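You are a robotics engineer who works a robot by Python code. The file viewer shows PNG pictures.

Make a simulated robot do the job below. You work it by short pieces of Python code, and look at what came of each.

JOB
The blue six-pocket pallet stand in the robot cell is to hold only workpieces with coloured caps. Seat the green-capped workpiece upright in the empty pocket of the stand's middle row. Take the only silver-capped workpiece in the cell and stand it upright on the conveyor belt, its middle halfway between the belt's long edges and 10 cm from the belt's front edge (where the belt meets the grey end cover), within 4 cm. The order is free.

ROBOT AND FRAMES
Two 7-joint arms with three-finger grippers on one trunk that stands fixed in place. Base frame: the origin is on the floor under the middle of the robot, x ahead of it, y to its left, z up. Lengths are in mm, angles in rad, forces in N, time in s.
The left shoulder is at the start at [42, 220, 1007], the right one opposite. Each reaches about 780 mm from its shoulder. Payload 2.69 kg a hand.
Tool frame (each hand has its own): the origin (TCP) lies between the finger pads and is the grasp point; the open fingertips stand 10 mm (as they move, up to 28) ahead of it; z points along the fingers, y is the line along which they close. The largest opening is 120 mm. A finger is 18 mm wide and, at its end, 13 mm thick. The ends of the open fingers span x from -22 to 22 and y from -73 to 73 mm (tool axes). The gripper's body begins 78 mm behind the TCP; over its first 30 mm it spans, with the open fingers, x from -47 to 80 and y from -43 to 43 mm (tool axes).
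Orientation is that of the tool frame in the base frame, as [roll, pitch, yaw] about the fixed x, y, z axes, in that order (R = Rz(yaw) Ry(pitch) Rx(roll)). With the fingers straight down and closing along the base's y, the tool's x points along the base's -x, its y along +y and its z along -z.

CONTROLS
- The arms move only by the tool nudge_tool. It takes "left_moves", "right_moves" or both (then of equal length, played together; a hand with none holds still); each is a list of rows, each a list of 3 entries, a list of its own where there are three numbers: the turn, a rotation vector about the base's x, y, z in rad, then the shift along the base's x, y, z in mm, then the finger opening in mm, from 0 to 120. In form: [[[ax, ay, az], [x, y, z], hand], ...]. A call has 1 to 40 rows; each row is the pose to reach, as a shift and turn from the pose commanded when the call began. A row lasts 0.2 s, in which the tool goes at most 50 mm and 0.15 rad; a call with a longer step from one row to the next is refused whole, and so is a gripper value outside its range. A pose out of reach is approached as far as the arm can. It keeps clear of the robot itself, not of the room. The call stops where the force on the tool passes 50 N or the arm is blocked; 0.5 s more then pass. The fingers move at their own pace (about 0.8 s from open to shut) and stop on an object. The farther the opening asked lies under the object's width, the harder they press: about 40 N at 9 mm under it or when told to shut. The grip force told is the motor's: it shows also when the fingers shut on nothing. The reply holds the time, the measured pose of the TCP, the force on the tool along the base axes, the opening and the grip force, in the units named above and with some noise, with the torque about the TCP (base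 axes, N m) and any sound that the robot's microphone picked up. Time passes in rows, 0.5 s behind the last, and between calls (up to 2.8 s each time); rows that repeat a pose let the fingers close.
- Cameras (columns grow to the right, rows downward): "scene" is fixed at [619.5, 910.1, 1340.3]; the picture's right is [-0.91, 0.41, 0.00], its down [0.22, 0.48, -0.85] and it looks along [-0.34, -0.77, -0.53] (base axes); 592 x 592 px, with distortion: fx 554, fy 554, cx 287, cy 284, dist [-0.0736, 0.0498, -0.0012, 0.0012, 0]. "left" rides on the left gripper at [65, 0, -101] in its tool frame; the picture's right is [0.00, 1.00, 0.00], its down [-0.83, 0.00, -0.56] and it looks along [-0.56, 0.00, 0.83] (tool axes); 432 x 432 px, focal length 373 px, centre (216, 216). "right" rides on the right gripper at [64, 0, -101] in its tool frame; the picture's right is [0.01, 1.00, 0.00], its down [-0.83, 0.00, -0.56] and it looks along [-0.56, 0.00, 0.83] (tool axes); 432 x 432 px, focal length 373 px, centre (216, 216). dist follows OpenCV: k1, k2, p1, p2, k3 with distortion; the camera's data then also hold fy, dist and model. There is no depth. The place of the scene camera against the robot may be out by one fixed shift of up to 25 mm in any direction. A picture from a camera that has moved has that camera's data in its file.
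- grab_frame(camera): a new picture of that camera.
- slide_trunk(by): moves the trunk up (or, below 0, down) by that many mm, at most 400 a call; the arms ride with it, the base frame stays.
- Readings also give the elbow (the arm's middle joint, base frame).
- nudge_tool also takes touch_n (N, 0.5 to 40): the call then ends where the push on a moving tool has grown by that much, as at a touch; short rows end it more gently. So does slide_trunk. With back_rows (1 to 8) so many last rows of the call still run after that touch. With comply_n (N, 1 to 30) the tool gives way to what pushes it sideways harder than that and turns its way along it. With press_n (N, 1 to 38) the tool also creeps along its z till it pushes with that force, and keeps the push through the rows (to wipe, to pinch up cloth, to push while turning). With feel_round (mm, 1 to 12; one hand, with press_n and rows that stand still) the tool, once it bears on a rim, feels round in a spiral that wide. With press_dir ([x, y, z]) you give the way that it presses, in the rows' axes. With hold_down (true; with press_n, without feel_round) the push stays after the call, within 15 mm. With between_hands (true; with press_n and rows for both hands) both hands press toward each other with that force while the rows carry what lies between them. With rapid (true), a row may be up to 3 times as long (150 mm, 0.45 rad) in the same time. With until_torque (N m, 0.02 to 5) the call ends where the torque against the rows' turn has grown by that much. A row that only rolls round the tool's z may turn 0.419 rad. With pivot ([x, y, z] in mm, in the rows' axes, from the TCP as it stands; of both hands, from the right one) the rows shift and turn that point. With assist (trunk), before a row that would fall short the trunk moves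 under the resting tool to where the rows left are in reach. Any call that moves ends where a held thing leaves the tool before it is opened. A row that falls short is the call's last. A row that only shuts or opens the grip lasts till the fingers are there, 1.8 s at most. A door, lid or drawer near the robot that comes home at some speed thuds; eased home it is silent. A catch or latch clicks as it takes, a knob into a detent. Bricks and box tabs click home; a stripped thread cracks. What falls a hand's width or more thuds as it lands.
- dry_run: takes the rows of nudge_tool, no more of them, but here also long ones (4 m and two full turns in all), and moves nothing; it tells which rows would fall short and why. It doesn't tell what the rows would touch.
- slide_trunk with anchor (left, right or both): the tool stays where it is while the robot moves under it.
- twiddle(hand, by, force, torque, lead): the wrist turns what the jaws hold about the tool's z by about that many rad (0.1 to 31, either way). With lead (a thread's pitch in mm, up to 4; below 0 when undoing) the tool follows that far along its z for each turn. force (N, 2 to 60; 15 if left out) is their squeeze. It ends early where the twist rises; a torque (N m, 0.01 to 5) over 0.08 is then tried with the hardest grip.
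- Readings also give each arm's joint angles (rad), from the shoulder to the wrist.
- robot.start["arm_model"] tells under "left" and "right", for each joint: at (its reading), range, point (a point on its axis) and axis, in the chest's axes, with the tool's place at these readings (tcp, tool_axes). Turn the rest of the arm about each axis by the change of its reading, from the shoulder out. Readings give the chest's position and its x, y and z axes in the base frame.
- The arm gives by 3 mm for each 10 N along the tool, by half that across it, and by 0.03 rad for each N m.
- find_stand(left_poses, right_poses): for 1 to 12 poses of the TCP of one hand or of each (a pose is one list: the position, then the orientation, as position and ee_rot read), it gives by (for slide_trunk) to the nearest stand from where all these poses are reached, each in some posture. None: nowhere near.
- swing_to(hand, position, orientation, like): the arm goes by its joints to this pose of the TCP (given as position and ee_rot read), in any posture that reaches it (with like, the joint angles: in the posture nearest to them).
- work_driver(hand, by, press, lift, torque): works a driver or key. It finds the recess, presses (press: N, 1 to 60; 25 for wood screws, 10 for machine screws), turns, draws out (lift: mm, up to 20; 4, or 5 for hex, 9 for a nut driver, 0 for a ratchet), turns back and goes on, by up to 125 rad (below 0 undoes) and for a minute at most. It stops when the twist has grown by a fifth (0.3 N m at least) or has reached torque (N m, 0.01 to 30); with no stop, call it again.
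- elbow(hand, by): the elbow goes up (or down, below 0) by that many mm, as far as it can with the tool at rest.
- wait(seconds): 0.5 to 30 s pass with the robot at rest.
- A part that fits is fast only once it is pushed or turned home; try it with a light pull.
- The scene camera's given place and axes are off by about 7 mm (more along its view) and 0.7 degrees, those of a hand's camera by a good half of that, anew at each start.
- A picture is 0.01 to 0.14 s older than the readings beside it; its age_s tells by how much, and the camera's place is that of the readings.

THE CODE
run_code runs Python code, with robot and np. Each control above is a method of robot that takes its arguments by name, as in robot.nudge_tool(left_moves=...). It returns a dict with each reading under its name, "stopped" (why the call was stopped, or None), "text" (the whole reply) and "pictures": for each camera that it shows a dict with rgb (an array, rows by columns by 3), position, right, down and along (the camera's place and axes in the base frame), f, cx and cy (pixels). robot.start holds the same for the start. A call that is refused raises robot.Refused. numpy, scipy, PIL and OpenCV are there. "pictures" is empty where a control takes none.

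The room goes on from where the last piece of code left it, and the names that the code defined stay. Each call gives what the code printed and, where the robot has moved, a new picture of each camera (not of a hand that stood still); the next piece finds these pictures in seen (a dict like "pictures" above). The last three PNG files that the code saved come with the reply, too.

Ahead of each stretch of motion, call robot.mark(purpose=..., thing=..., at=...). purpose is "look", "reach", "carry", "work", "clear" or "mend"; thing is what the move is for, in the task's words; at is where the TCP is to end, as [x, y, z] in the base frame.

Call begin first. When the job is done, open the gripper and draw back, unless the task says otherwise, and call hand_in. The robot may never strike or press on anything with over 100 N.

Request:
begin()

```text
The code runs in /workdir/runs/start0.
time_s: 0.0
left_position: [357.1, 455.0, 1083.4]
left_ee_rot: [-3.142, -0.001, 3.141]
left_force: [0.0, 0.3, 0.4]
left_wrist_torque: [0.03, 0.01, -0.03]
left_grip_width: 120.3
left_finger_force: 0.0
left_joint angles: [2.96, -0.035, -1.162, 1.222, 0.534, -1.682, -1.026]
left_elbow: [210.7, 238.4, 1246.9]
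right_position: [343.5, 1.9, 1057.3]
right_ee_rot: [-3.141, 0.0, -3.141]
right_force: [-0.6, -0.3, 0.3]
right_wrist_torque: [0.02, 0.01, 0.03]
right_grip_width: 120.2
right_finger_force: 0.2
right_joint angles: [2.667, 0.176, 1.6, 1.422, 2.253, 1.803, -1.803]
right_elbow: [262.1, -243.7, 1198.9]
trunk travel left (down, up): [-375.0, 63.0]
chest position: [24.9, -0.6, 1014.9]
chest axes: [[0.9264, 0.0004, -0.3764], [-0.0004, 1.0, 0.0], [0.3764, 0.0002, 0.9264]]
at 0 s; pictures: scene, right, left
```

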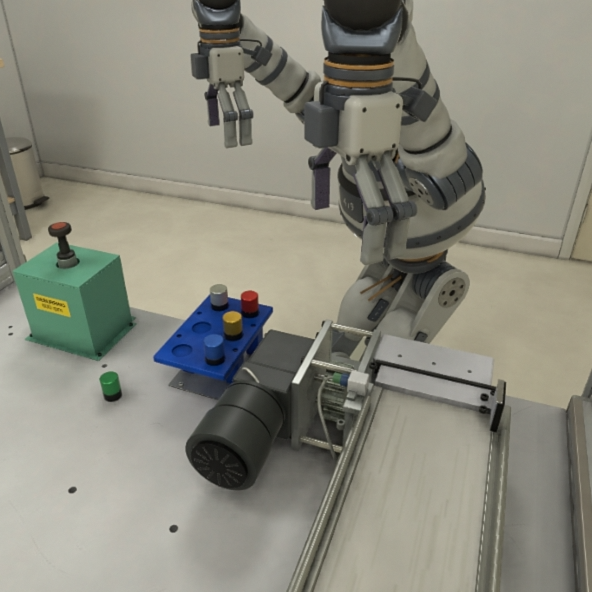

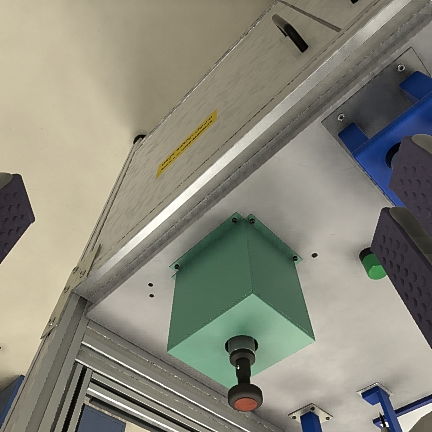

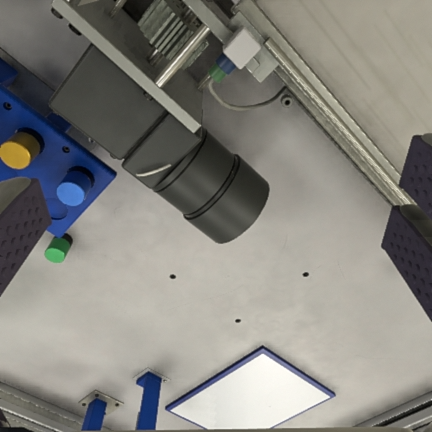

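```python
from PIL import Image
import cv2
S=robot.start
print(S.keys())
for k,p in S['pictures'].items():
    print(k,{a:(b if a!='rgb' else b.shape) for a,b in p.items()})
print(S['arm_model'])
def crop(p,box,sc,name):
    im=Image.fromarray(p['rgb']).crop(box)
    im=im.resize((im.width*sc,im.height*sc),Image.BICUBIC); im.save(name)
crop(S['pictures']['scene'],(80,260,300,420),5,'a.png')
crop(S['pictures']['scene'],(280,300,592,592),3,'b.png')
crop(S['pictures']['left'],(0,0,432,432),2,'c.png')
```

```text
dict_keys(['stopped', 'text', 'time_s', 'left_position', 'left_ee_rot', 'left_force', 'left_wrist_torque', 'left_grip_width', 'left_finger_force', 'left_joint angles', 'left_elbow', 'right_position', 'right_ee_rot', 'right_force', 'right_wrist_torque', 'right_grip_width', 'right_finger_force', 'right_joint angles', 'right_elbow', 'trunk travel left (down, up)', 'chest position', 'chest axes', 'pictures', 'arm_model'])
scene {'position': array([ 619.5,  910.1, 1340.3]), 'right': array([-0.9137,  0.4065,  0.    ]), 'down': array([ 0.2156,  0.4845, -0.8478]), 'along': array([-0.3446, -0.7746, -0.5303]), 'f': 554.0, 'cx': 287.0, 'cy': 284.0, 'fy': 554.0, 'dist': array([-0.0736,  0.0498, -0.0012,  0.0012,  0.    ]), 'model': 'radial', 'age_s': 0.08, 'rgb': (592, 592, 3)}
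right {'position': array([ 278.5,    1.9, 1157.7]), 'right': array([-0.0049,  1.    ,  0.0013]), 'down': array([0.8306, 0.0034, 0.557 ]), 'along': array([ 0.557 ,  0.0038, -0.8306]), 'f': 373.2, 'cx': 216.0, 'cy': 216.0, 'age_s': 0.078, 'rgb': (432, 432, 3)}
left {'position': array([ 292.9,  455.7, 1184.2]), 'right': array([0.0042, 1.    , 0.0013]), 'down': array([ 0.831 , -0.0042,  0.5564]), 'along': array([ 0.5564, -0.0012, -0.831 ]), 'f': 373.2, 'cx': 216.0, 'cy': 216.0, 'age_s': 0.065, 'rgb': (432, 432, 3)}
{'left': {'at': [2.96008, -0.03543, -1.16309, 1.22208, 0.5339, -1.68337, -1.02678], 'range': [[-1.15192, 2.96706], [-0.40143, 2.56563], [-2.56563, 2.56563], [0.03491, 2.51327], [-2.86234, 2.86234], [-2.00713, 2.00713], [-3.00197, 3.00197]], 'point': [[20.0, 154.2, 0.0], [20.0, 220.2, 0.0], [35.8, 217.1, 85.9], [83.8, 235.9, 285.1], [122.0, 299.2, 337.3], [201.3, 454.6, 391.9], [222.1, 454.6, 341.0]], 'axis': [[0.0, -1.0, 0.0], [-0.9836, 0.0, 0.1806], [-0.1805, 0.0354, -0.9829], [-0.9004, 0.3963, 0.1796], [-0.4337, -0.8501, -0.2985], [0.7926, -0.5176, 0.3224], [-0.3772, -0.0007, 0.9261]], 'slides': [False, False, False, False, False, False, False], 'tcp': [284.5, 454.7, 187.8], 'tool_axes': [[-0.9261, 0.0001, -0.3772], [-0.0002, 1.0, 0.0007], [0.3772, 0.0007, -0.9261]]}, 'right': {'at': [2.66616, 0.17698, 1.60064, 1.42279, 2.25322, 1.8031, -1.80205], 'range': [[-1.15192, 2.96706], [-0.40143, 2.56563], [-2.56563, 2.56563], [0.03491, 2.51327], [-2.86234, 2.86234], [-2.00713, 2.00713], [-3.00197, 3.00197]], 'point': [[20.0, -154.2, 0.0], [20.0, -220.2, 0.0], [59.4, -235.6, 76.5], [152.7, -243.6, 259.7], [175.4, -171.2, 309.1], [197.3, 1.9, 363.4], [218.1, 1.9, 312.5]], 'axis': [[0.0, -1.0, 0.0], [0.8891, 0.0, -0.4577], [0.4506, -0.1761, 0.8752], [-0.8911, -0.0294, 0.4529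], [0.1198, 0.9472, 0.2974], [-0.9017, 0.2292, -0.3667], [0.3767, 0.0001, -0.9263]], 'slides': [False, False, False, False, False, False, False], 'tcp': [280.4, 2.0, 159.2], 'tool_axes': [[-0.9263, -0.0001, -0.3767], [-0.0001, 1.0, 0.0001], [0.3767, 0.0001, -0.9263]]}}
at 0 s; pictures: a.png, b.png, c.png
```

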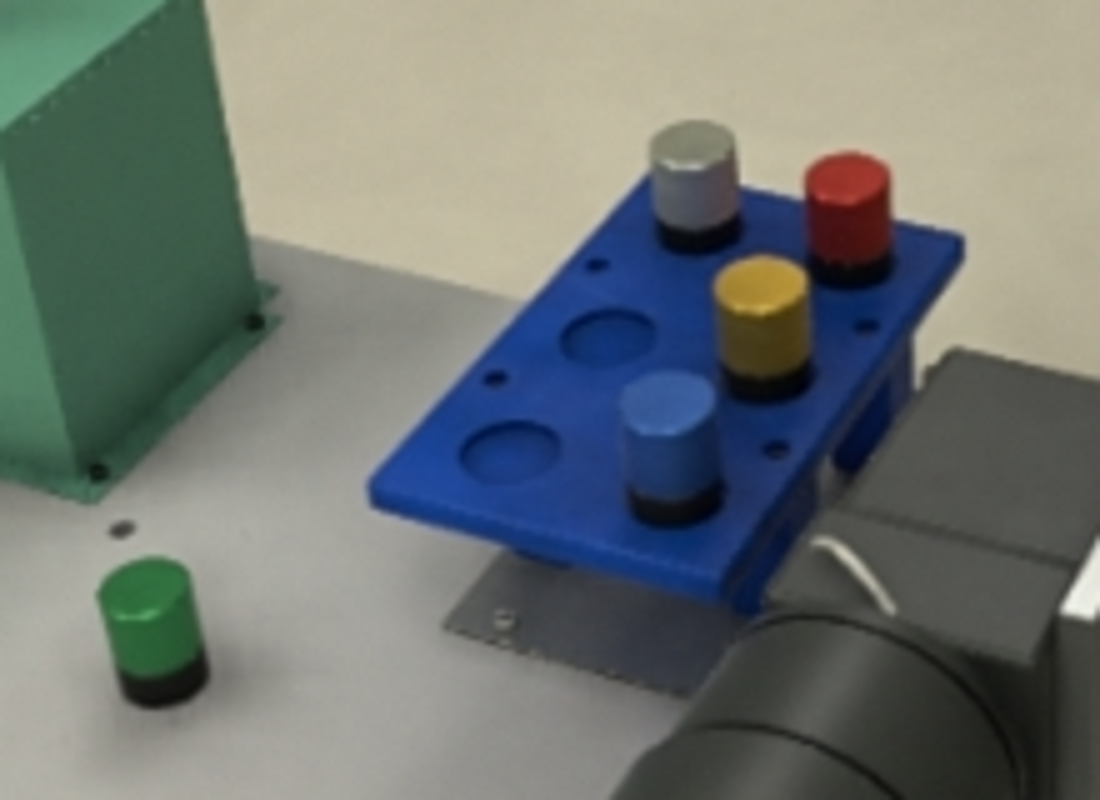

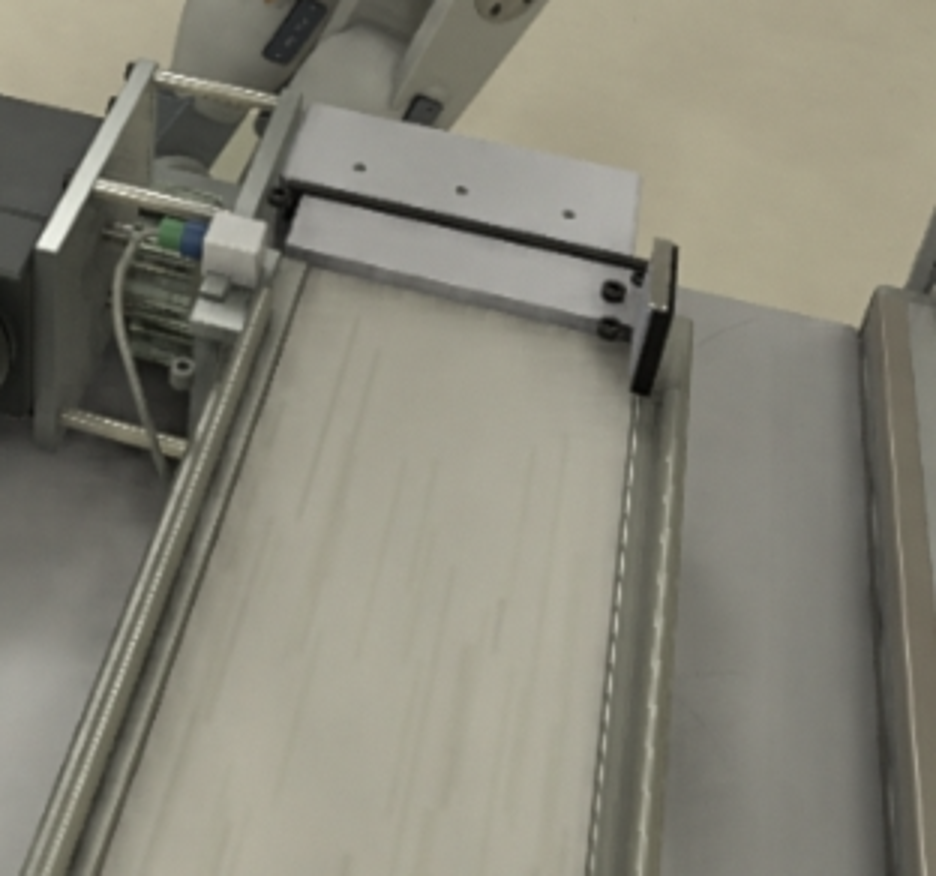

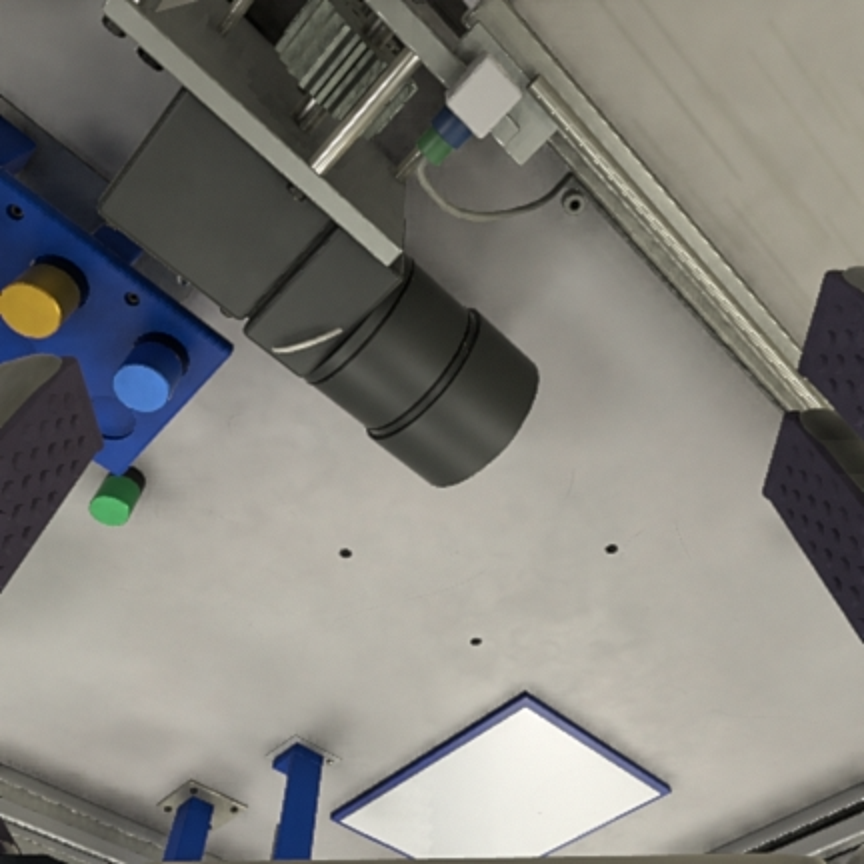

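```python
P0=S['pictures']
crop(P0['right'],(272,30,432,310),4,'a.png')
crop(P0['left'],(0,80,160,290),5,'b.png')
crop(P0['right'],(120,190,340,432),4,'c.png')
```

```text
at 0 s; pictures: a.png, b.png, c.png
```

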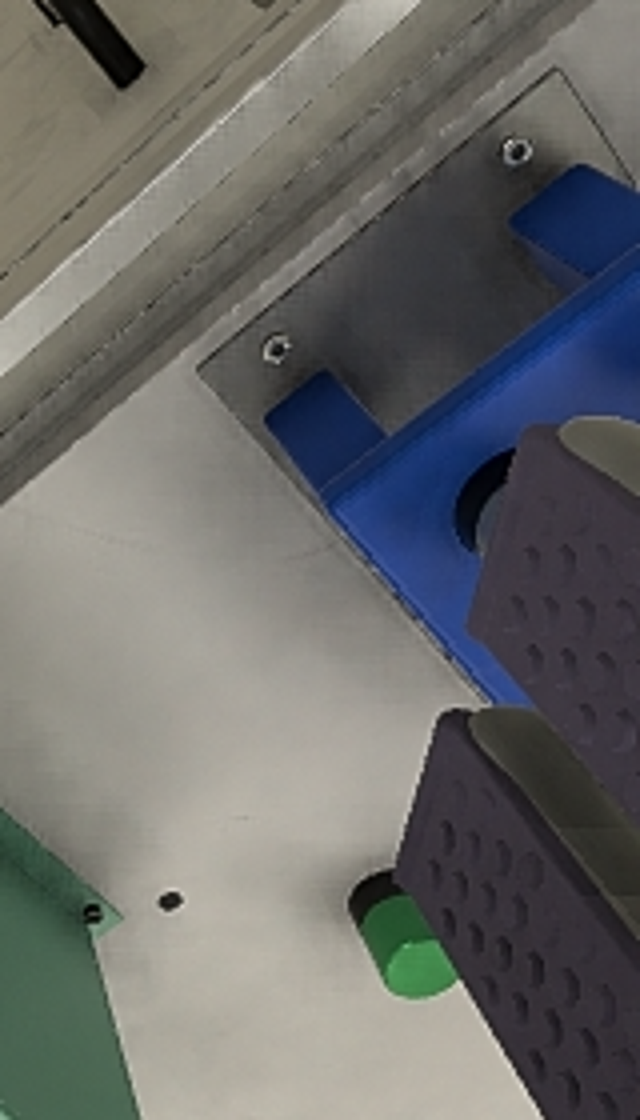

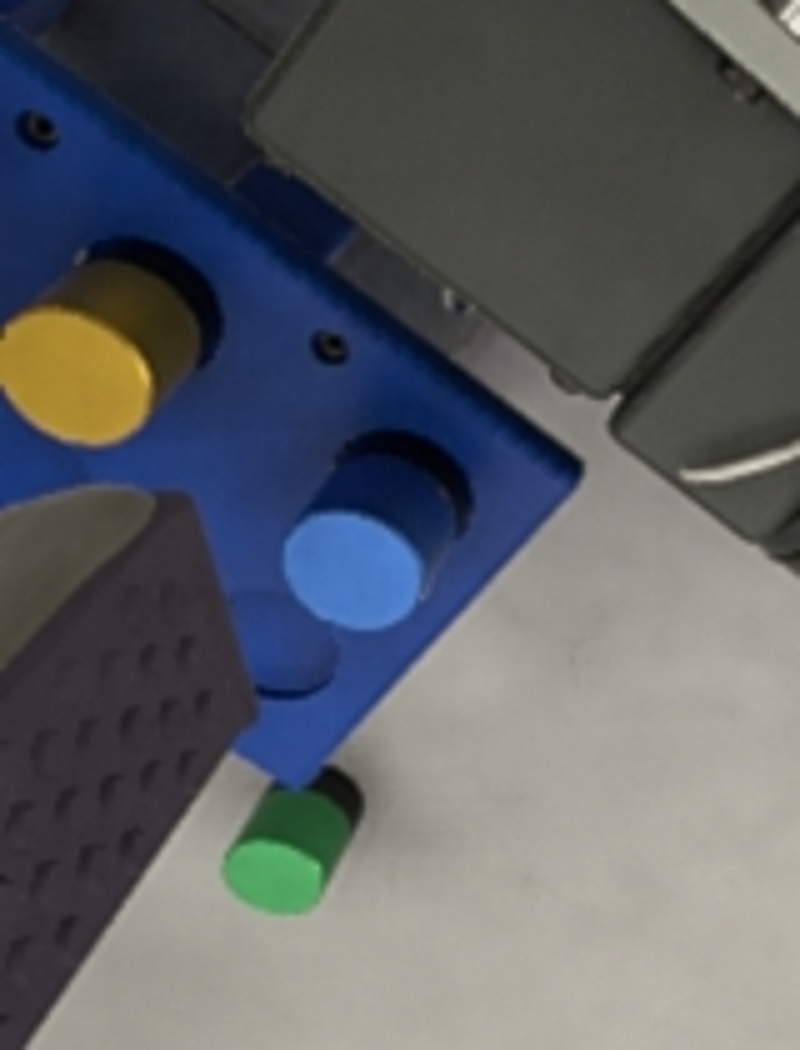

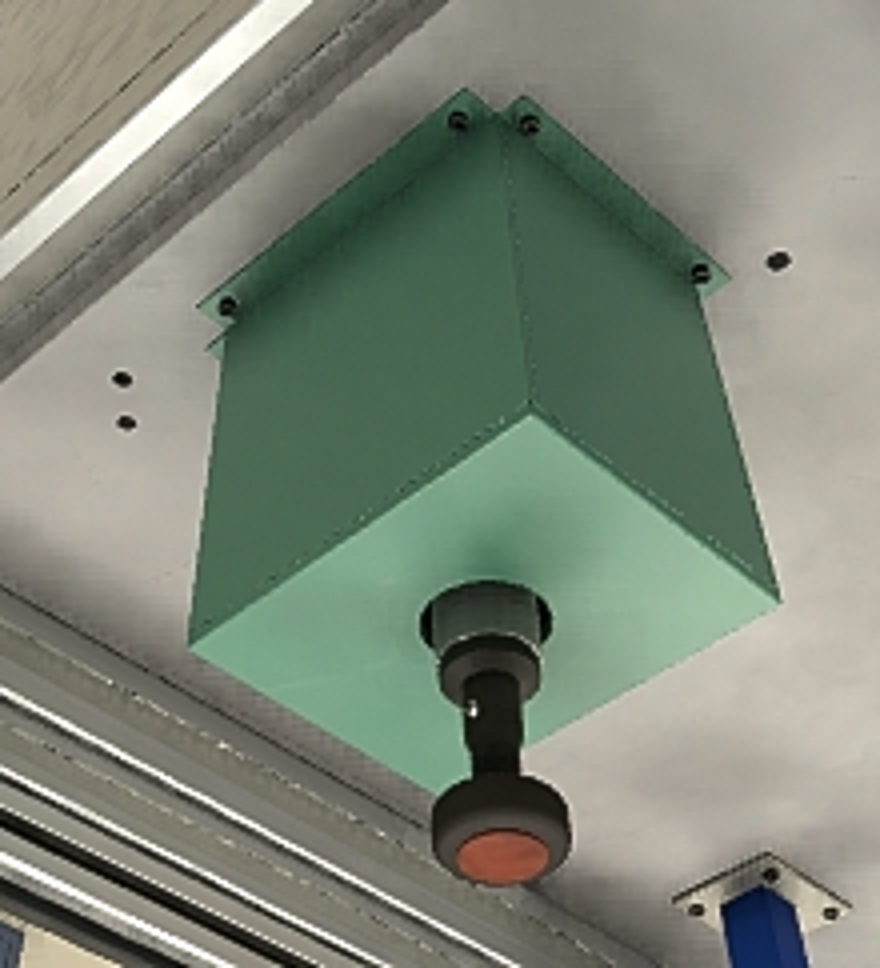

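```python
def ray(p,uv):
    u,v=uv
    if 'dist' in p:
        K=np.array([[p['f'],0,p['cx']],[0,p['fy'],p['cy']],[0,0,1.]])
        x,y=cv2.undistortPoints(np.array([[[u,v]]],float),K,np.array(p['dist']))[0,0]
    else:
        x,y=(u-p['cx'])/p['f'],(v-p['cy'])/p['f']
    d=p['right']*x+p['down']*y+p['along']
    return np.array(p['position'],float),d/np.linalg.norm(d)
def proj(p,X):
    d=np.array(X,float)-p['position']
    x,y,z=d@p['right'],d@p['down'],d@p['along']
    x/=z;y/=z
    if 'dist' in p:
        k1,k2,p1,p2,k3=p['dist'];r2=x*x+y*y
        s=1+k1*r2+k2*r2*r2
        x,y=x*s+2*p1*x*y+p2*(r2+2*x*x),y*s+p1*(r2+2*y*y)+2*p2*x*y
    return np.array([p['cx']+p['f']*x,p['cy']+p['f']*y])
def tri(obs):
    A=np.zeros((3,3));b=np.zeros(3)
    for p,uv in obs:
        o,d=ray(p,uv);M=np.eye(3)-np.outer(d,d);A+=M;b+=M@o
    X=np.linalg.solve(A,b)
    return X,[np.round(proj(p,X)-uv,1) for p,uv in obs]
def onz(p,uv,z):
    o,d=ray(p,uv);return o+d*(z-o[2])/d[2]
sc,L,R=P0['scene'],P0['left'],P0['right']
sa=lambda x,y:(80+x/5,260+y/5)
la=lambda x,y:(x/5,80+y/5)
ra=lambda x,y:(272+x/4,30+y/4)
rc=lambda x,y:(120+x/4,190+y/4)
F={
'green':dict(s=sa(146,588),l=la(273,876),r=ra(421,968)),
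'yellow':dict(s=sa(761,285),l=la(75,375)),
'blue':dict(s=sa(668,403),l=la(352,570)),
'corner_far_r':dict(s=sa(369,487),l=la(297,790)),
'corner_far_l':dict(s=sa(722,590),l=la(581,472)),
'hole1':dict(s=sa(122,529),r=ra(171,901)),
'screwbox':dict(s=sa(97,471),r=ra(93,913)),
'screwbox2':dict(s=sa(254,322),r=rc(529,125)),
'h2':dict(s=(72.5,490),l=(172.7,276.5)),
'h3':dict(s=(173.5,528.7),l=(305.7,274.5)),
'bolt1':dict(s=sa(776,449),l=la(331,346)),
'bolt2':dict(s=sa(866,326),l=la(39,129)),
'knob':dict(s=(59.5,226),r=rc(502,857)),
}
cams=dict(s=sc,l=L,r=R)
for k,o in F.items():
    X,e=tri([(cams[c],uv) for c,uv in o.items()]);print(k,X.round(1),e)
print(tri([(L,F['green']['l']),(R,F['green']['r'])]))
```

```text
green [618.3 227.3 782.8] [array([-5.8,  0.3]), array([-3.6, -4.4]), array([ 4.8, -0.8])]
yellow [428.7 280.4 878.5] [array([-1.8, -1.6]), array([ 2.8, -2.9])]
blue [469.7 319.7 876.5] [array([-2. , -1.8]), array([ 2.7, -3. ])]
corner_far_r [547.6 279.  842.2] [array([-1.9, -2. ]), array([ 2.4, -2.6])]
corner_far_l [469.1 354.7 837.1] [array([-2.5, -1.8]), array([ 2.6, -3.1])]
hole1 [616.  146.6 745.6] [array([-2.8, -1.3]), array([ 1.4, -3.2])]
screwbox [618.9 118.1 749.7] [array([-2.4, -1.2]), array([ 1.2, -2.8])]
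screwbox2 [554.2  53.7 750.2] [array([-2.6, -1.2]), array([ 1.6, -3.6])]
h2 [689.2 389.9 754.8] [array([-2.1, -1.9]), array([ 1.5, -1.9])]
h3 [592.3 563.8 855. ] [array([-4.3, -2.7]), array([ 2.7, -3.3])]
bolt1 [437.8 312.4 844.6] [array([-2.1, -1.7]), array([ 2.6, -3. ])]
bolt2 [394.3 270.7 847.3] [array([-2.1, -1.7]), array([ 3.1, -3.3])]
knob [632.2  33.8 955.2] [array([-1.4, -1.5]), array([ 1. , -3.3])]
(array([630.18812484, 226.59443605, 774.56843425]), [array([ 0.2, -1.5]), array([-0. ,  1.6])])
at 0 s; pictures: none, as the robot has not moved
```

```python
crop(P0['scene'],(180,70,430,280),4,'a.png')
crop(P0['scene'],(280,310,420,470),7,'b.png')
crop(P0['left'],(40,0,320,160),4,'c.png')
print(onz(sc,(173.5,528.7),748),onz(L,(237.7,321),748),onz(L,(305.7,274.5),748))
for nm,X in [('L',S['left_position']),('R',S['right_position'])]:
    for d in [(0,-66,-10),(13,66,-10),(-13,66,-10)]:
        print(nm,d,(proj(sc,np.array(X)+d)-[180,70])*4)
```

```text
[582.41851569 493.09387147 748.        ] [804.17292447 491.76907351 748.        ] [696.36184178 595.62709394 748.        ]
L (0, -66, -10) [525.32583725 567.65698427]
L (13, 66, -10) [719.84954926 788.92500041]
L (-13, 66, -10) [812.49060139 767.00563933]
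R (0, -66, -10) [113.22063118 235.63773702]
R (13, 66, -10) [177.63515006 324.65118798]
R (-13, 66, -10) [237.78893769 316.10785428]
at 0 s; pictures: a.png, b.png, c.png
```

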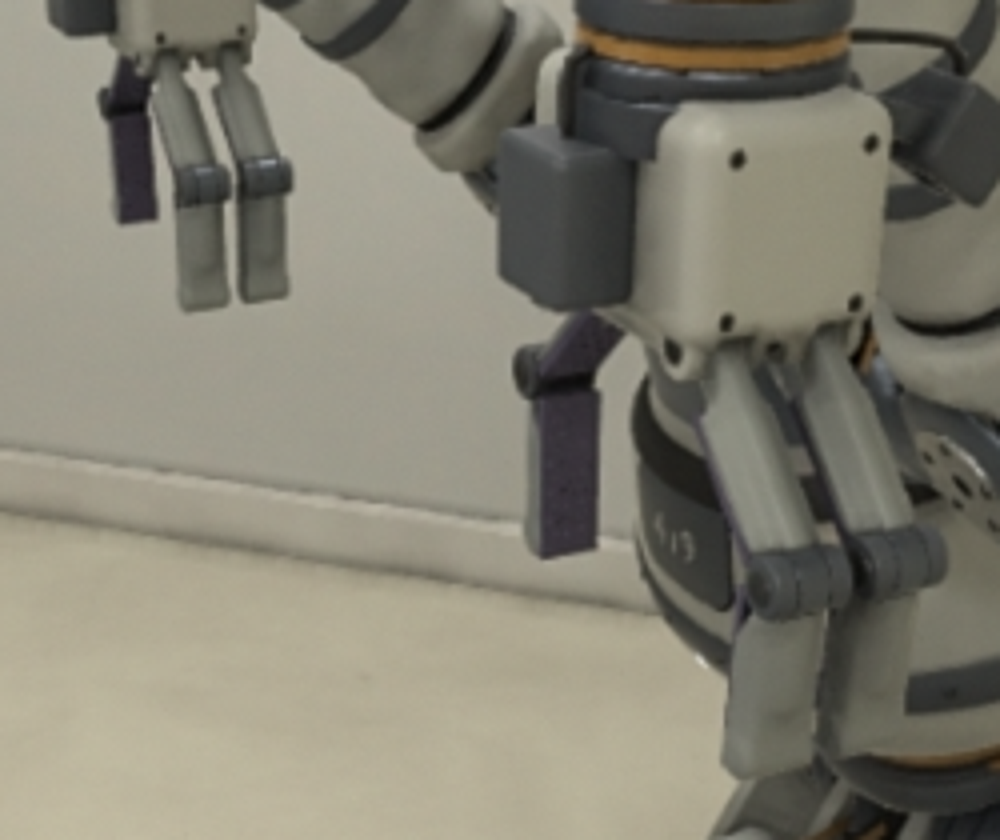

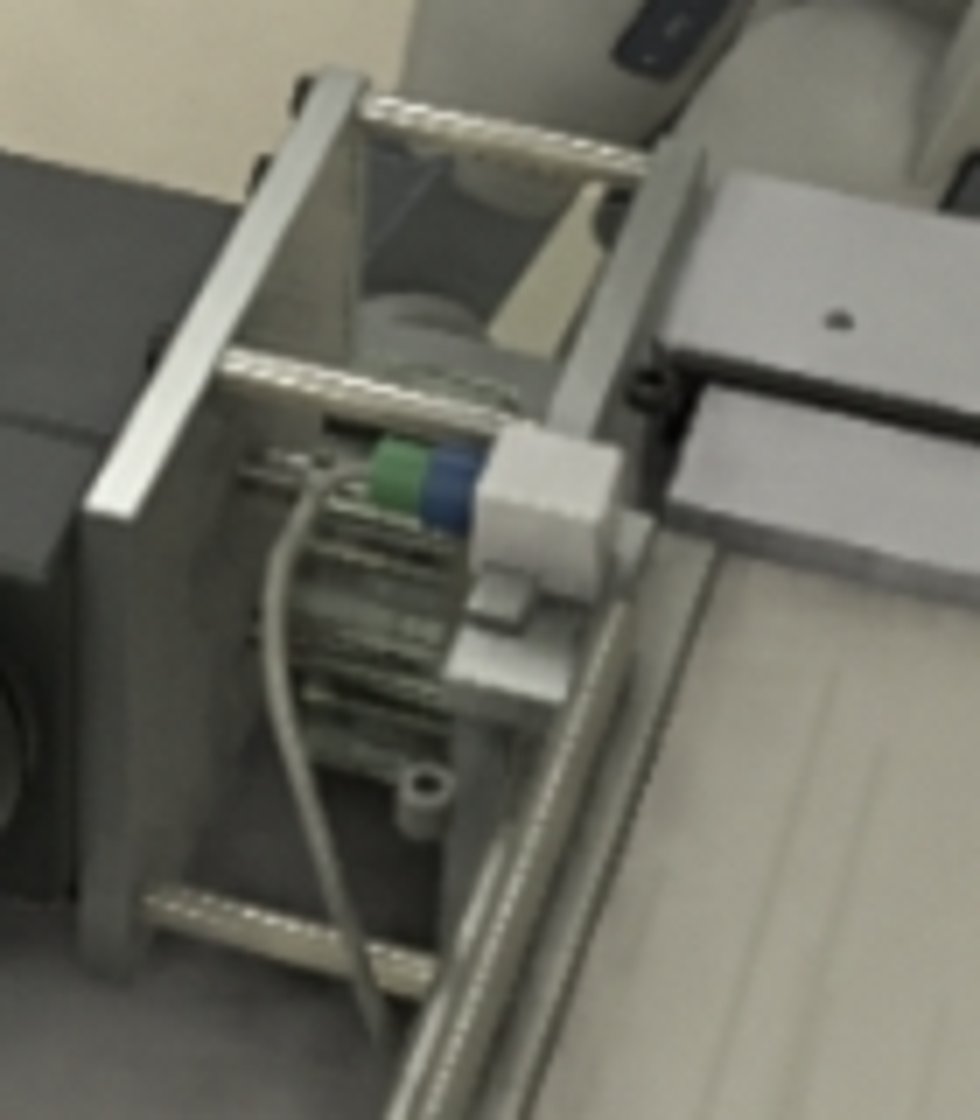

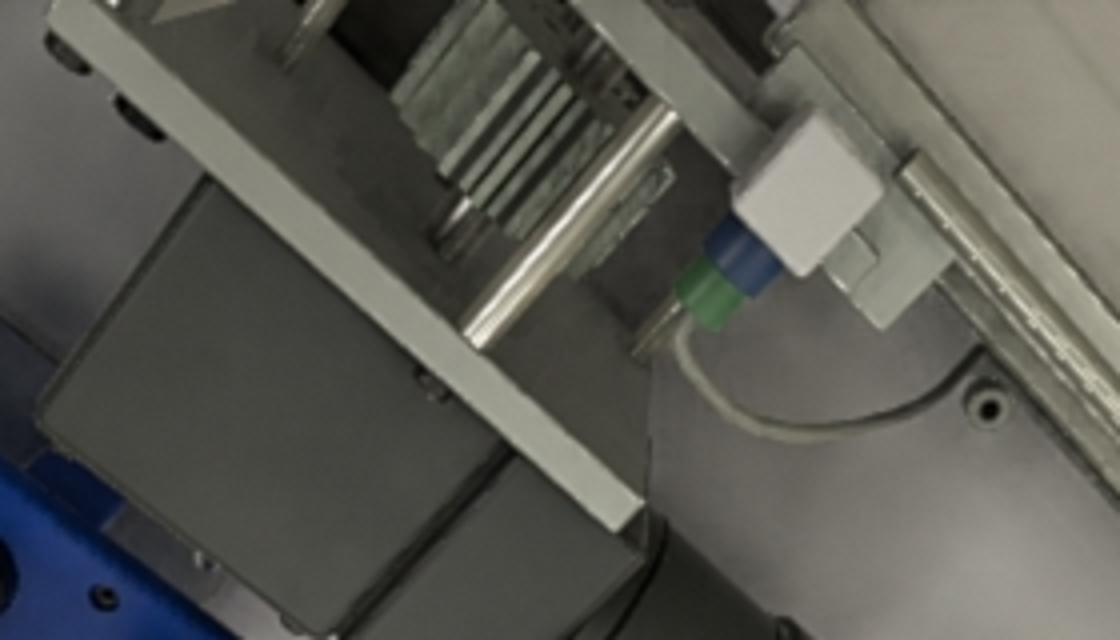

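```python
from scipy.optimize import least_squares
from scipy.spatial.transform import Rotation as Rot
sb=lambda x,y:(280+x/7,310+y/7)
lc=lambda x,y:(40+x/4,y/4)
F.pop('h3')
F['plateA']=dict(s=sb(86,505),l=lc(617,532))
F['plateB']=dict(s=sb(132,515),l=lc(643,503))
F['sensor']=dict(s=sb(548,468),l=lc(808,195))
F['brk']=dict(s=sb(444,677),l=lc(882,330))
fa=lambda x,y:(180+x/4,70+y/4)
lp,rp=np.array(S['left_position']),np.array(S['right_position'])
known=[(lp+[0,-60,-10],fa(568,553)),(lp+[13,72,-10],fa(775,772)),(lp+[-13,72,-10],fa(868,755)),(rp+[0,-60,-10],fa(137,220)),(rp+[13,72,-10],fa(207,306)),(rp+[-13,72,-10],fa(268,298))]
def adj(p,x):
    q=dict(p);M=Rot.from_rotvec(x[3:]).as_matrix()
    q['position']=p['position']+x[:3]
    for k in('right','down','along'):q[k]=M@p[k]
    return q
names=list(F)
X0=np.array([tri([(cams[c],uv) for c,uv in F[k].items()])[0] for k in names])
def res(x):
    C={c:adj(cams[c],x[6*i:6*i+6]) for i,c in enumerate('slr')}
    X=x[18:].reshape(-1,3);r=[]
    for k,Xi in zip(names,X):
        for c,uv in F[k].items(): r+=list((proj(C[c],Xi)-uv)/0.5)
    for Xi,uv in known:r+=list((proj(C['s'],Xi)-uv)/1.2)
    r+=list(x[:3]/15)+list(x[3:6]/0.008)
    for i in(1,2):r+=list(x[6*i:6*i+3]/2.5)+list(x[6*i+3:6*i+6]/0.005)
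    g=lambda k:X[names.index(k)]
    r+=[(g('hole1')[2]-g('h2')[2])/0.5,(g('yellow')[2]-g('blue')[2])/.5,(g('bolt1')[2]-g('bolt2')[2])/.5]
    return np.array(r)
sol=least_squares(res,np.r_[np.zeros(18),X0.ravel()],x_scale='jac')
print(sol.cost,sol.x[:18].reshape(3,6).round(4))
for k,Xi in zip(names,sol.x[18:].reshape(-1,3)):print(k,Xi.round(1))
scA=adj(sc,sol.x[:6]);LA=adj(L,sol.x[6:12])
G=dict(zip(names,sol.x[18:].reshape(-1,3)))
zt=G['yellow'][2];zp=G['bolt1'][2]
print('silver',onz(scA,sa(693,145),zt),'red',onz(scA,sa(847,177),zt))
print('mid pocket',onz(scA,sa(608,338),zp),'far pocket',onz(scA,sa(510,451),zp))
```

```text
8.311405581484076 [[ 1.02021e+01 -1.11000e-01 -2.67800e-01  4.60000e-03 -6.60000e-03
  -3.00000e-04]
 [-2.03670e+00 -2.98900e-01 -2.12510e+00  3.10000e-03  3.30000e-03
  -5.40000e-03]
 [ 7.00000e-04  1.79030e+00 -2.49330e+00  1.80000e-03  5.00000e-04
   1.20000e-03]]
green [624.1 227.3 775.2]
yellow [434.7 267.5 859.1]
blue [477.3 309.8 859.1]
corner_far_r [557.7 267.4 824. ]
corner_far_l [476.5 346.9 819.4]
hole1 [626.  150.1 737.9]
screwbox [628.9 121.4 742. ]
screwbox2 [564.   55.6 741.2]
h2 [702.5 383.8 737.9]
bolt1 [444.  302.1 825.6]
bolt2 [398.7 256.8 825.6]
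knob [643.6  36.3 949.1]
plateA [413.7 436.2 862.9]
plateB [407.1 442.1 862.9]
sensor [342.  475.8 877.5]
brk [372.2 493.9 855.5]
silver [429.37919549 186.01063357 859.14055306] red [390.94151436 223.66535229 859.14055306]
mid pocket [473.72038123 229.60771587 825.57467571] far pocket [515.97418935 271.00262832 825.57467571]
at 0 s; pictures: none, as the robot has not moved
```

```python
for z in (830,840,845,850,855,860):
    a,b=onz(scA,sb(718,555),z),onz(scA,sb(525,1110),z)
    c,d=onz(LA,lc(850,5),z),onz(LA,lc(1120,290),z)
    u=(b-a)/np.linalg.norm(b-a);n=np.array([-u[1],u[0],0])
    print(z,a.round(),u.round(3),((c-a)@n).round(1),((d-a)@n).round(1))
crop(sc,(360,360,520,460),7,'a.png')
def Rdown(yaw_closing_deg):
    # tool y along this azimuth
    a=np.radians(yaw_closing_deg);y=np.array([np.cos(a),np.sin(a),0]);z=np.array([0,0,-1.]);x=np.cross(y,z)
    return np.c_[x,y,z]
def rpy(M):return list(Rot.from_matrix(M).as_euler('xyz'))
for az in (45,90,135):
    poses=[[429,186,850]+rpy(Rdown(az)),[624,227,765]+rpy(Rdown(az)),[474,230,850]+rpy(Rdown(az)),[340,600,880]+rpy(Rdown(az))]
    print(az,robot.find_stand(left_poses=poses)['text'])
```

```text
830 [296. 466. 830.] [0.707 0.707 0.   ] 1.9 6.9
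840 [302. 474. 840.] [0.707 0.707 0.   ] 0.2 5.0
845 [305. 479. 845.] [0.707 0.707 0.   ] -0.6 4.1
850 [309. 483. 850.] [0.707 0.707 0.   ] -1.5 3.2
855 [312. 487. 855.] [0.707 0.707 0.   ] -2.3 2.3
860 [315. 492. 860.] [0.707 0.707 0.   ] -3.2 1.4
45 by: None
90 by: None
135 by: None
at 0 s; pictures: scene, a.png
```

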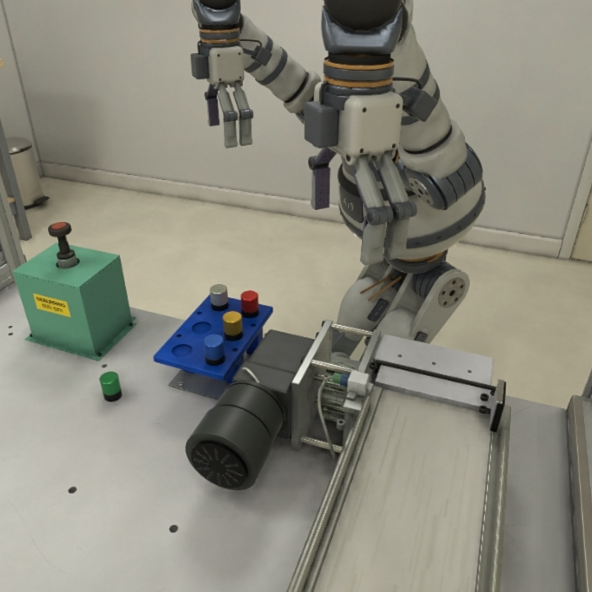

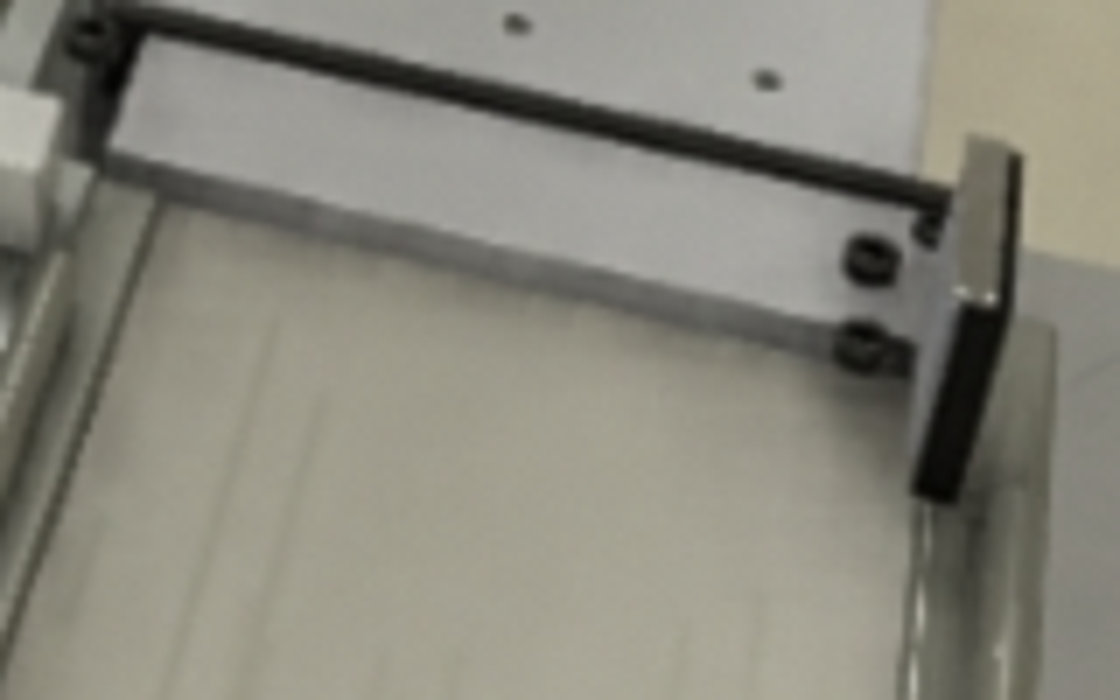

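```python
sd=lambda x,y:(360+x/7,360+y/7)
for z in (835,845,855):
    a=onz(scA,sd(163,198),z);b=onz(scA,sd(830,355),z);e1=onz(scA,sd(920,520),z);e2=onz(scA,(280+590/3,300+870/3),z)
    u=np.array([.7071,.7071,0]);n=np.array([-.7071,.7071,0])
    w=((e1-a)@n+(e2-a)@n)/2
    print(z,a.round(),b.round(),(b-a)@u,(e1-a)@n,(e2-a)@n,'target',(a+u*100+n*w/2).round())
for az in (45,90,135,0):
    for nm,p in dict(silver=[429,186,850],green=[624,227,765],pocket=[474,230,850],belt=[330,600,880]).items():
        print(az,nm,robot.find_stand(left_poses=[p+rpy(Rdown(az))])['text'],'| R',robot.find_stand(right_poses=[p+rpy(Rdown(az))])['text'])
```

```text
835 [297. 469. 835.] [210. 554. 835.] -1.3691016929317845 139.93575930806207 140.9759748480959 target [318. 589. 835.]
845 [304. 477. 845.] [218. 561. 845.] -1.3419924978294309 137.1649309463281 138.18454947288325 target [326. 597. 845.]
855 [310. 486. 855.] [227. 568. 855.] -1.3148833027271623 134.39410258459432 135.39312409767052 target [333. 605. 855.]
45 silver by: 0.0 | R by: None
45 green by: None | R by: None
45 pocket by: 0.0 | R by: None
45 belt by: 0.0 | R by: None
90 silver by: 0.0 | R by: None
90 green by: None | R by: None
90 pocket by: 0.0 | R by: None
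90 belt by: 0.0 | R by: None
135 silver by: 0.0 | R by: None
135 green by: None | R by: None
135 pocket by: 0.0 | R by: None
135 belt by: 0.0 | R by: None
0 silver by: 0.0 | R by: None
0 green by: None | R by: None
0 pocket by: 0.0 | R by: None
0 belt by: 0.0 | R by: None
at 0 s; pictures: scene
```

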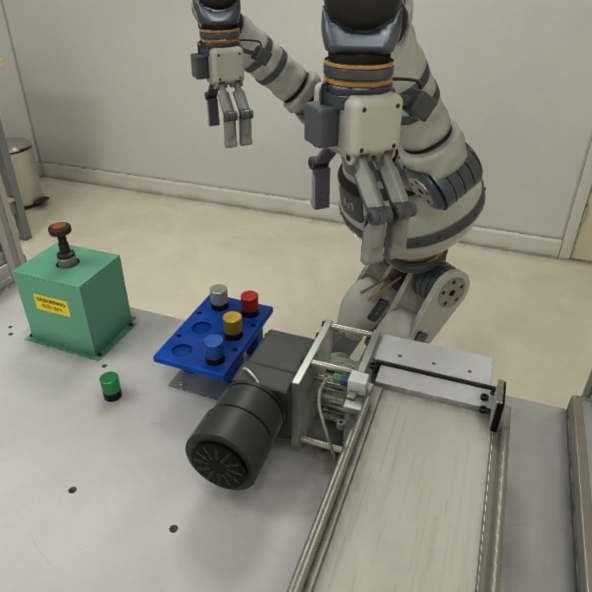

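```python
def Rtilt(az,tilt):
    # lean about the closing axis; positive: fingers point toward tool -x (away from the camera side)
    return Rdown(az)@Rot.from_euler('y',-np.radians(tilt)).as_matrix()
print(Rtilt(90,20).round(2))
for az in (90,110,135):
    for t in (5,10,15,20,25,30,35):
        print(az,t,robot.find_stand(left_poses=[[624,227,765]+rpy(Rtilt(az,t))])['text'],robot.find_stand(left_poses=[[624,227,765]+rpy(Rtilt(az,t)),[600,227,890]+rpy(Rtilt(az,t))])['text'])
```

```text
[[-0.94  0.    0.34]
 [ 0.    1.   -0.  ]
 [-0.34  0.   -0.94]]
90 5 by: None by: None
90 10 by: -100.0 by: None
90 15 by: -100.0 by: -100.0
90 20 by: -100.0 by: -100.0
90 25 by: -100.0 by: -100.0
90 30 by: -100.0 by: -100.0
90 35 by: -100.0 by: -100.0
110 5 by: None by: None
110 10 by: -100.0 by: None
110 15 by: -100.0 by: -100.0
110 20 by: -100.0 by: -100.0
110 25 by: -100.0 by: -100.0
110 30 by: -100.0 by: -100.0
110 35 by: -100.0 by: -100.0
135 5 by: None by: None
135 10 by: None by: None
135 15 by: -100.0 by: None
135 20 by: -100.0 by: -100.0
135 25 by: -100.0 by: -100.0
135 30 by: -100.0 by: -100.0
135 35 by: -100.0 by: -100.0
at 0 s; pictures: scene
```

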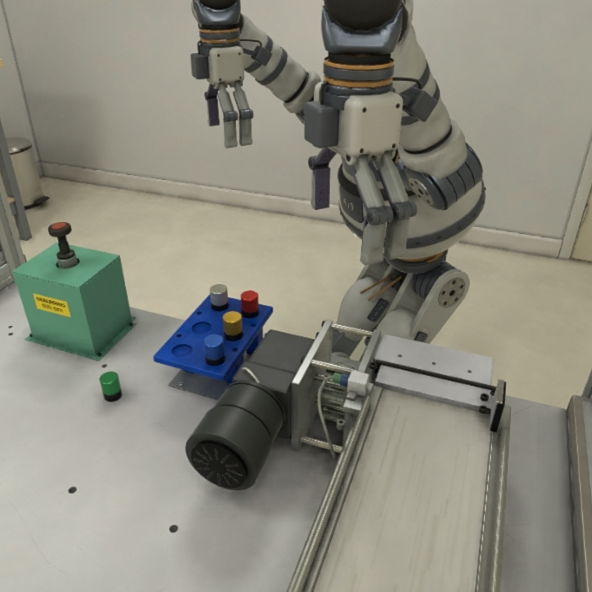

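```python
cur={'p':np.array(S['left_position']),'R':Rdown(90),'g':120.}
def rows_for(way,v=32.,w=0.11,minrows=3):
    # way: list of (pos,R,grip); smooth, eased path through them from the commanded pose
    pts=[(cur['p'],cur['R'],cur['g'])]+[(np.array(p,float),M,g) for p,M,g in way]
    N=200;dense=[];
    for (p0,R0,g0),(p1,R1,g1) in zip(pts,pts[1:]):
        rv=Rot.from_matrix(R1@R0.T).as_rotvec()
        cost=max(np.linalg.norm(p1-p0)/v,np.linalg.norm(rv)/w,1e-3)
        n=max(2,int(cost*20))
        for s in np.arange(n)/n:
            dense.append(np.r_[Rot.from_matrix(Rot.from_rotvec(rv*s).as_matrix()@R0@cur['R'].T).as_rotvec(),p0+(p1-p0)*s-cur['p'],g0+(g1-g0)*s])
    last=np.r_[Rot.from_matrix(pts[-1][1]@cur['R'].T).as_rotvec(),pts[-1][0]-cur['p'],pts[-1][2]]
    D=np.array(dense+[last]);k=20
    Dp=np.r_[np.repeat(D[:1],k,0),D,np.repeat(D[-1:],k,0)]
    ker=np.ones(2*k+1)/(2*k+1)
    Dp=np.r_[np.repeat(D[:1],k,0),Dp,np.repeat(D[-1:],k,0)]
    Ds=np.array([np.convolve(Dp[:,j],ker,'valid') for j in range(7)]).T
    n=max(minrows,int(np.ceil(len(Ds)/20)))
    idx=np.linspace(0,len(Ds)-1,n+1)[1:].round().astype(int)
    rows=[[list(map(float,r[:3])),list(map(float,r[3:6])),float(np.clip(r[6],0,120))] for r in Ds[idx]]
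    return rows
def state(r):
    for k in('stopped','time_s','left_position','left_ee_rot','left_force','left_grip_width','left_finger_force','left_joint angles','left_elbow'):print(k,r.get(k))
def go(way,v=32.,w=0.11,**kw):
    rows=rows_for(way,v,w)
    r=robot.nudge_tool(left_moves=rows,**kw)
    if r['stopped'] is None:
        cur.update(p=np.array(way[-1][0],float),R=way[-1][1],g=way[-1][2])
    else:
        cur.update(p=np.array(r['left_position']),R=Rot.from_euler('xyz',r['left_ee_rot']).as_matrix())
    print(r['text']);return r
way=[([429,186,935],Rdown(45),62)]
rows=rows_for(way);print(len(rows))
print(robot.dry_run(left_moves=rows+[[rows[-1][0],list(np.array([429,186,858])-cur['p']),62]])['text'])
```

```text
12
left hand would fall short: row 6, 7, 8, 9, 10, 11, 12, 13 (row 6: the arm would meet the robot's body; short by 16.0 mm and 0.035 rad; another posture of the arm reaches the last pose; with assist the robot looks for a place from which the rows are in reach)
at 0 s; pictures: scene
```

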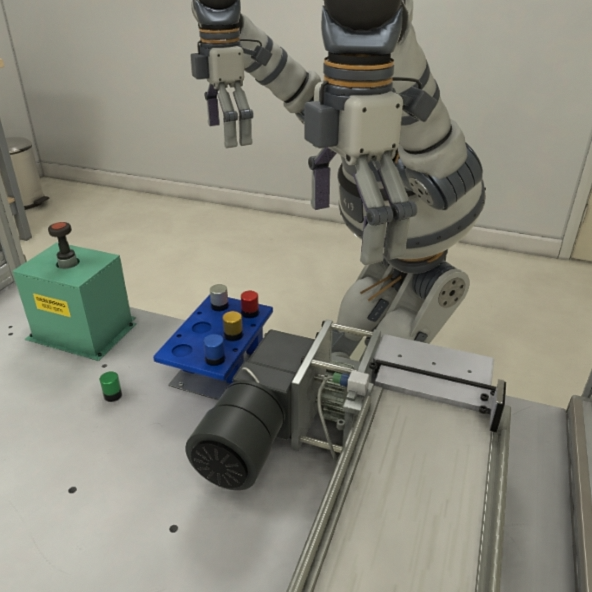

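```python
def dry(way,v=32.,w=0.11):
    rows=rows_for(way,v,w)
    t=robot.dry_run(left_moves=rows[:40])['text'];return len(rows),t
for nm,way in {
 'downfirst':[([400,400,960],Rdown(75),90),([429,186,935],Rdown(45),62),([429,186,858],Rdown(45),62)],
 'fwd':[([450,380,980],Rdown(75),90),([429,186,935],Rdown(45),62),([429,186,858],Rdown(45),62)],
 'az90':[([429,186,935],Rdown(90),62),([429,186,858],Rdown(90),62)],
 'az135':[([429,186,935],Rdown(135),62),([429,186,858],Rdown(135),62)],
 'belt':[([326,597,900],Rdown(90),62)],
 'belt45':[([326,597,900],Rdown(45),62)],
 }.items(): print(nm,dry(way))
```

```text
downfirst (16, "left hand would fall short: row 10, 11, 12, 13, 14, 15, 16 (row 10: the arm would meet the robot's body; short by 24.0 mm and 0.052 rad; another posture of the arm reaches the last pose; with assist the robot looks for a place from which the rows are in reach)")
fwd (16, 'left hand would fall short: row 11, 12, 13, 14, 15 (row 11: joint 1, 2 at its end (1 is at the shoulder); short by 21.0 mm and 0.052 rad; another posture of the arm reaches the last pose; with assist the robot looks for a place from which the rows are in reach)')
az90 (15, "left hand would fall short: row 6, 7, 8, 9, 10, 11, 12, 13, 14, 15 (row 6: the arm would meet the robot's body; short by 9.0 mm and 0.0 rad; another posture of the arm reaches the last pose; with assist the robot looks for a place from which the rows are in reach)")
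az135 (15, "left hand would fall short: row 6, 7, 8, 9, 10, 11, 12, 13, 14, 15 (row 6: the arm would meet the robot's body; short by 9.0 mm and 0.017 rad; another posture of the arm reaches the last pose; with assist the robot looks for a place from which the rows are in reach)")
belt (10, 'every row is in reach')
belt45 (10, 'every row is in reach')
at 0 s; pictures: scene
```

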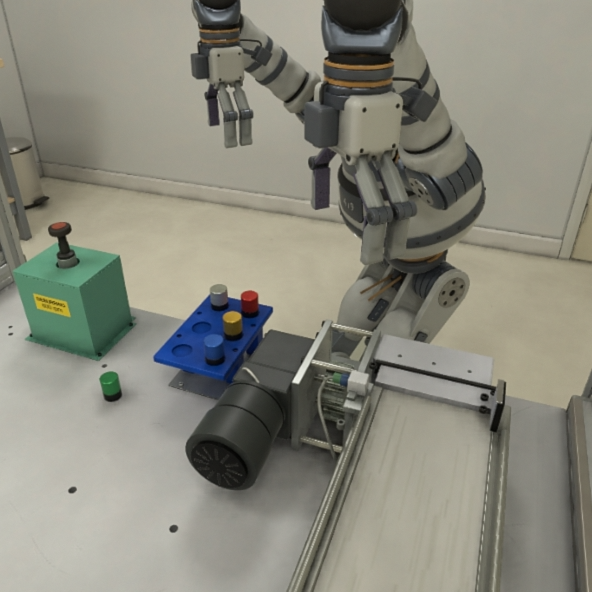

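```python
AM=S['arm_model']['left']
q0=np.array(AM['at']);rng=np.array(AM['range'])
chest=(np.array(S['chest position']),np.array(S['chest axes']).T)
def fk(q,chest=chest,AM=AM):
    M=np.eye(3);t=np.zeros(3);pts=[]
    for i in range(7):
        a=np.array(AM['axis'][i]);a/=np.linalg.norm(a);p=np.array(AM['point'][i])
        pts.append(M@p+t)
        Ri=Rot.from_rotvec(a*(q[i]-AM['at'][i])).as_matrix()
        t=M@(p-Ri@p)+t;M=M@Ri
    P=M@np.array(AM['tcp'])+t;T=M@np.array(AM['tool_axes']).T
    c,C=chest
    return C@P+c,C@T,np.array([C@p+c for p in pts])
print(fk(q0))
def ik(p,M,qi,chest=chest,wt=0.02):
    def r(q):
        P,T,_=fk(q,chest)
        return np.r_[(P-p),200*Rot.from_matrix(T@M.T).as_rotvec(),wt*(q-qi)]
    s=least_squares(r,np.clip(qi,rng[:,0]+.021,rng[:,1]-.021),bounds=(rng[:,0]+.02,rng[:,1]-.02))
    return s.x,np.linalg.norm(s.fun[:6])
rs=np.random.RandomState(0);sols=[]
for i in range(50):
    q,e=ik(np.array([429,186,935.]),Rdown(45),rs.uniform(rng[:,0],rng[:,1]))
    if e<1: sols.append(q)
for q in sorted(sols,key=lambda q:np.linalg.norm(q-q0)):print(q.round(2),np.linalg.norm(q-q0).round(2),fk(q)[2][3].round())
```

```text
(array([ 358.96684,  454.25136, 1081.79212]), array([[-9.99917160e-01, -3.21800000e-04,  8.53760000e-04],
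       [-3.45880000e-04,  1.00000006e+00,  6.65660000e-04],
       [-8.54040000e-04,  7.23760000e-04, -9.99917120e-01]]), array([[  43.36632,  153.608  , 1007.372  ],
       [  43.33992,  219.608  , 1007.372  ],
       [  90.31104,  216.5315 , 1081.00264],
       [ 209.7496 ,  235.39054, 1247.47432],
       [ 264.76084,  298.71626, 1281.45392],
       [ 358.71364,  454.1589 , 1302.18684],
       [ 358.824  ,  454.15704, 1247.20396]]))
[ 2.8   0.58  0.88  1.69 -0.91 -1.39  0.01] 2.84 [ 226.  362. 1186.]
[ 2.78  0.6   0.92  1.69 -0.93 -1.42  0.03] 2.89 [ 229.  366. 1180.]
[ 2.6   0.68  1.18  1.69 -1.08 -1.56  0.12] 3.2 [ 244.  382. 1145.]
[ 2.6   0.68  1.18  1.69 -1.08 -1.56  0.12] 3.21 [ 244.  383. 1144.]
[ 2.51  0.71  1.32  1.69 -1.15 -1.64  0.16] 3.37 [ 251.  388. 1126.]
[ 2.47  0.71  1.36  1.69 -1.17 -1.66  0.17] 3.42 [ 254.  389. 1120.]
[ 2.33  0.72  1.57  1.69 -1.26 -1.77  0.21] 3.66 [ 265.  391. 1093.]
[ 2.06  0.69  1.93  1.69 -1.43 -1.99  0.26] 4.09 [ 283.  384. 1043.]
[-0.36  2.55 -2.23  1.69 -0.93 -1.41  0.02] 4.73 [ 228.  365. 1182.]
[-0.36  2.55 -2.23  1.69 -0.93 -1.41  0.02] 4.73 [ 228.  365. 1182.]
[ 2.51  0.71  1.32  1.69  1.99  1.64 -2.98] 4.91 [ 251.  388. 1126.]
[ 2.49  0.71  1.34  1.69  1.98  1.65 -2.98] 4.92 [ 252.  388. 1124.]
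[ 2.36  0.72  1.53  1.69  1.9   1.75 -2.94] 5.07 [ 262.  391. 1098.]
[-0.86  2.42 -1.52  1.69 -1.29 -1.81  0.22] 5.08 [ 267.  391. 1085.]
[ 2.23  0.72  1.7   1.69  1.82  1.85 -2.91] 5.22 [ 271.  390. 1075.]
[ 2.16  0.71  1.79  1.69  1.78  1.9  -2.89] 5.29 [ 276.  388. 1063.]
[ 2.15  0.71  1.81  1.69  1.77  1.91 -2.89] 5.31 [ 277.  388. 1060.]
[-1.08  2.46 -1.21  1.69  1.71  1.99 -2.88] 6.41 [ 283.  384. 1043.]
at 0 s; pictures: none, as the robot has not moved
```

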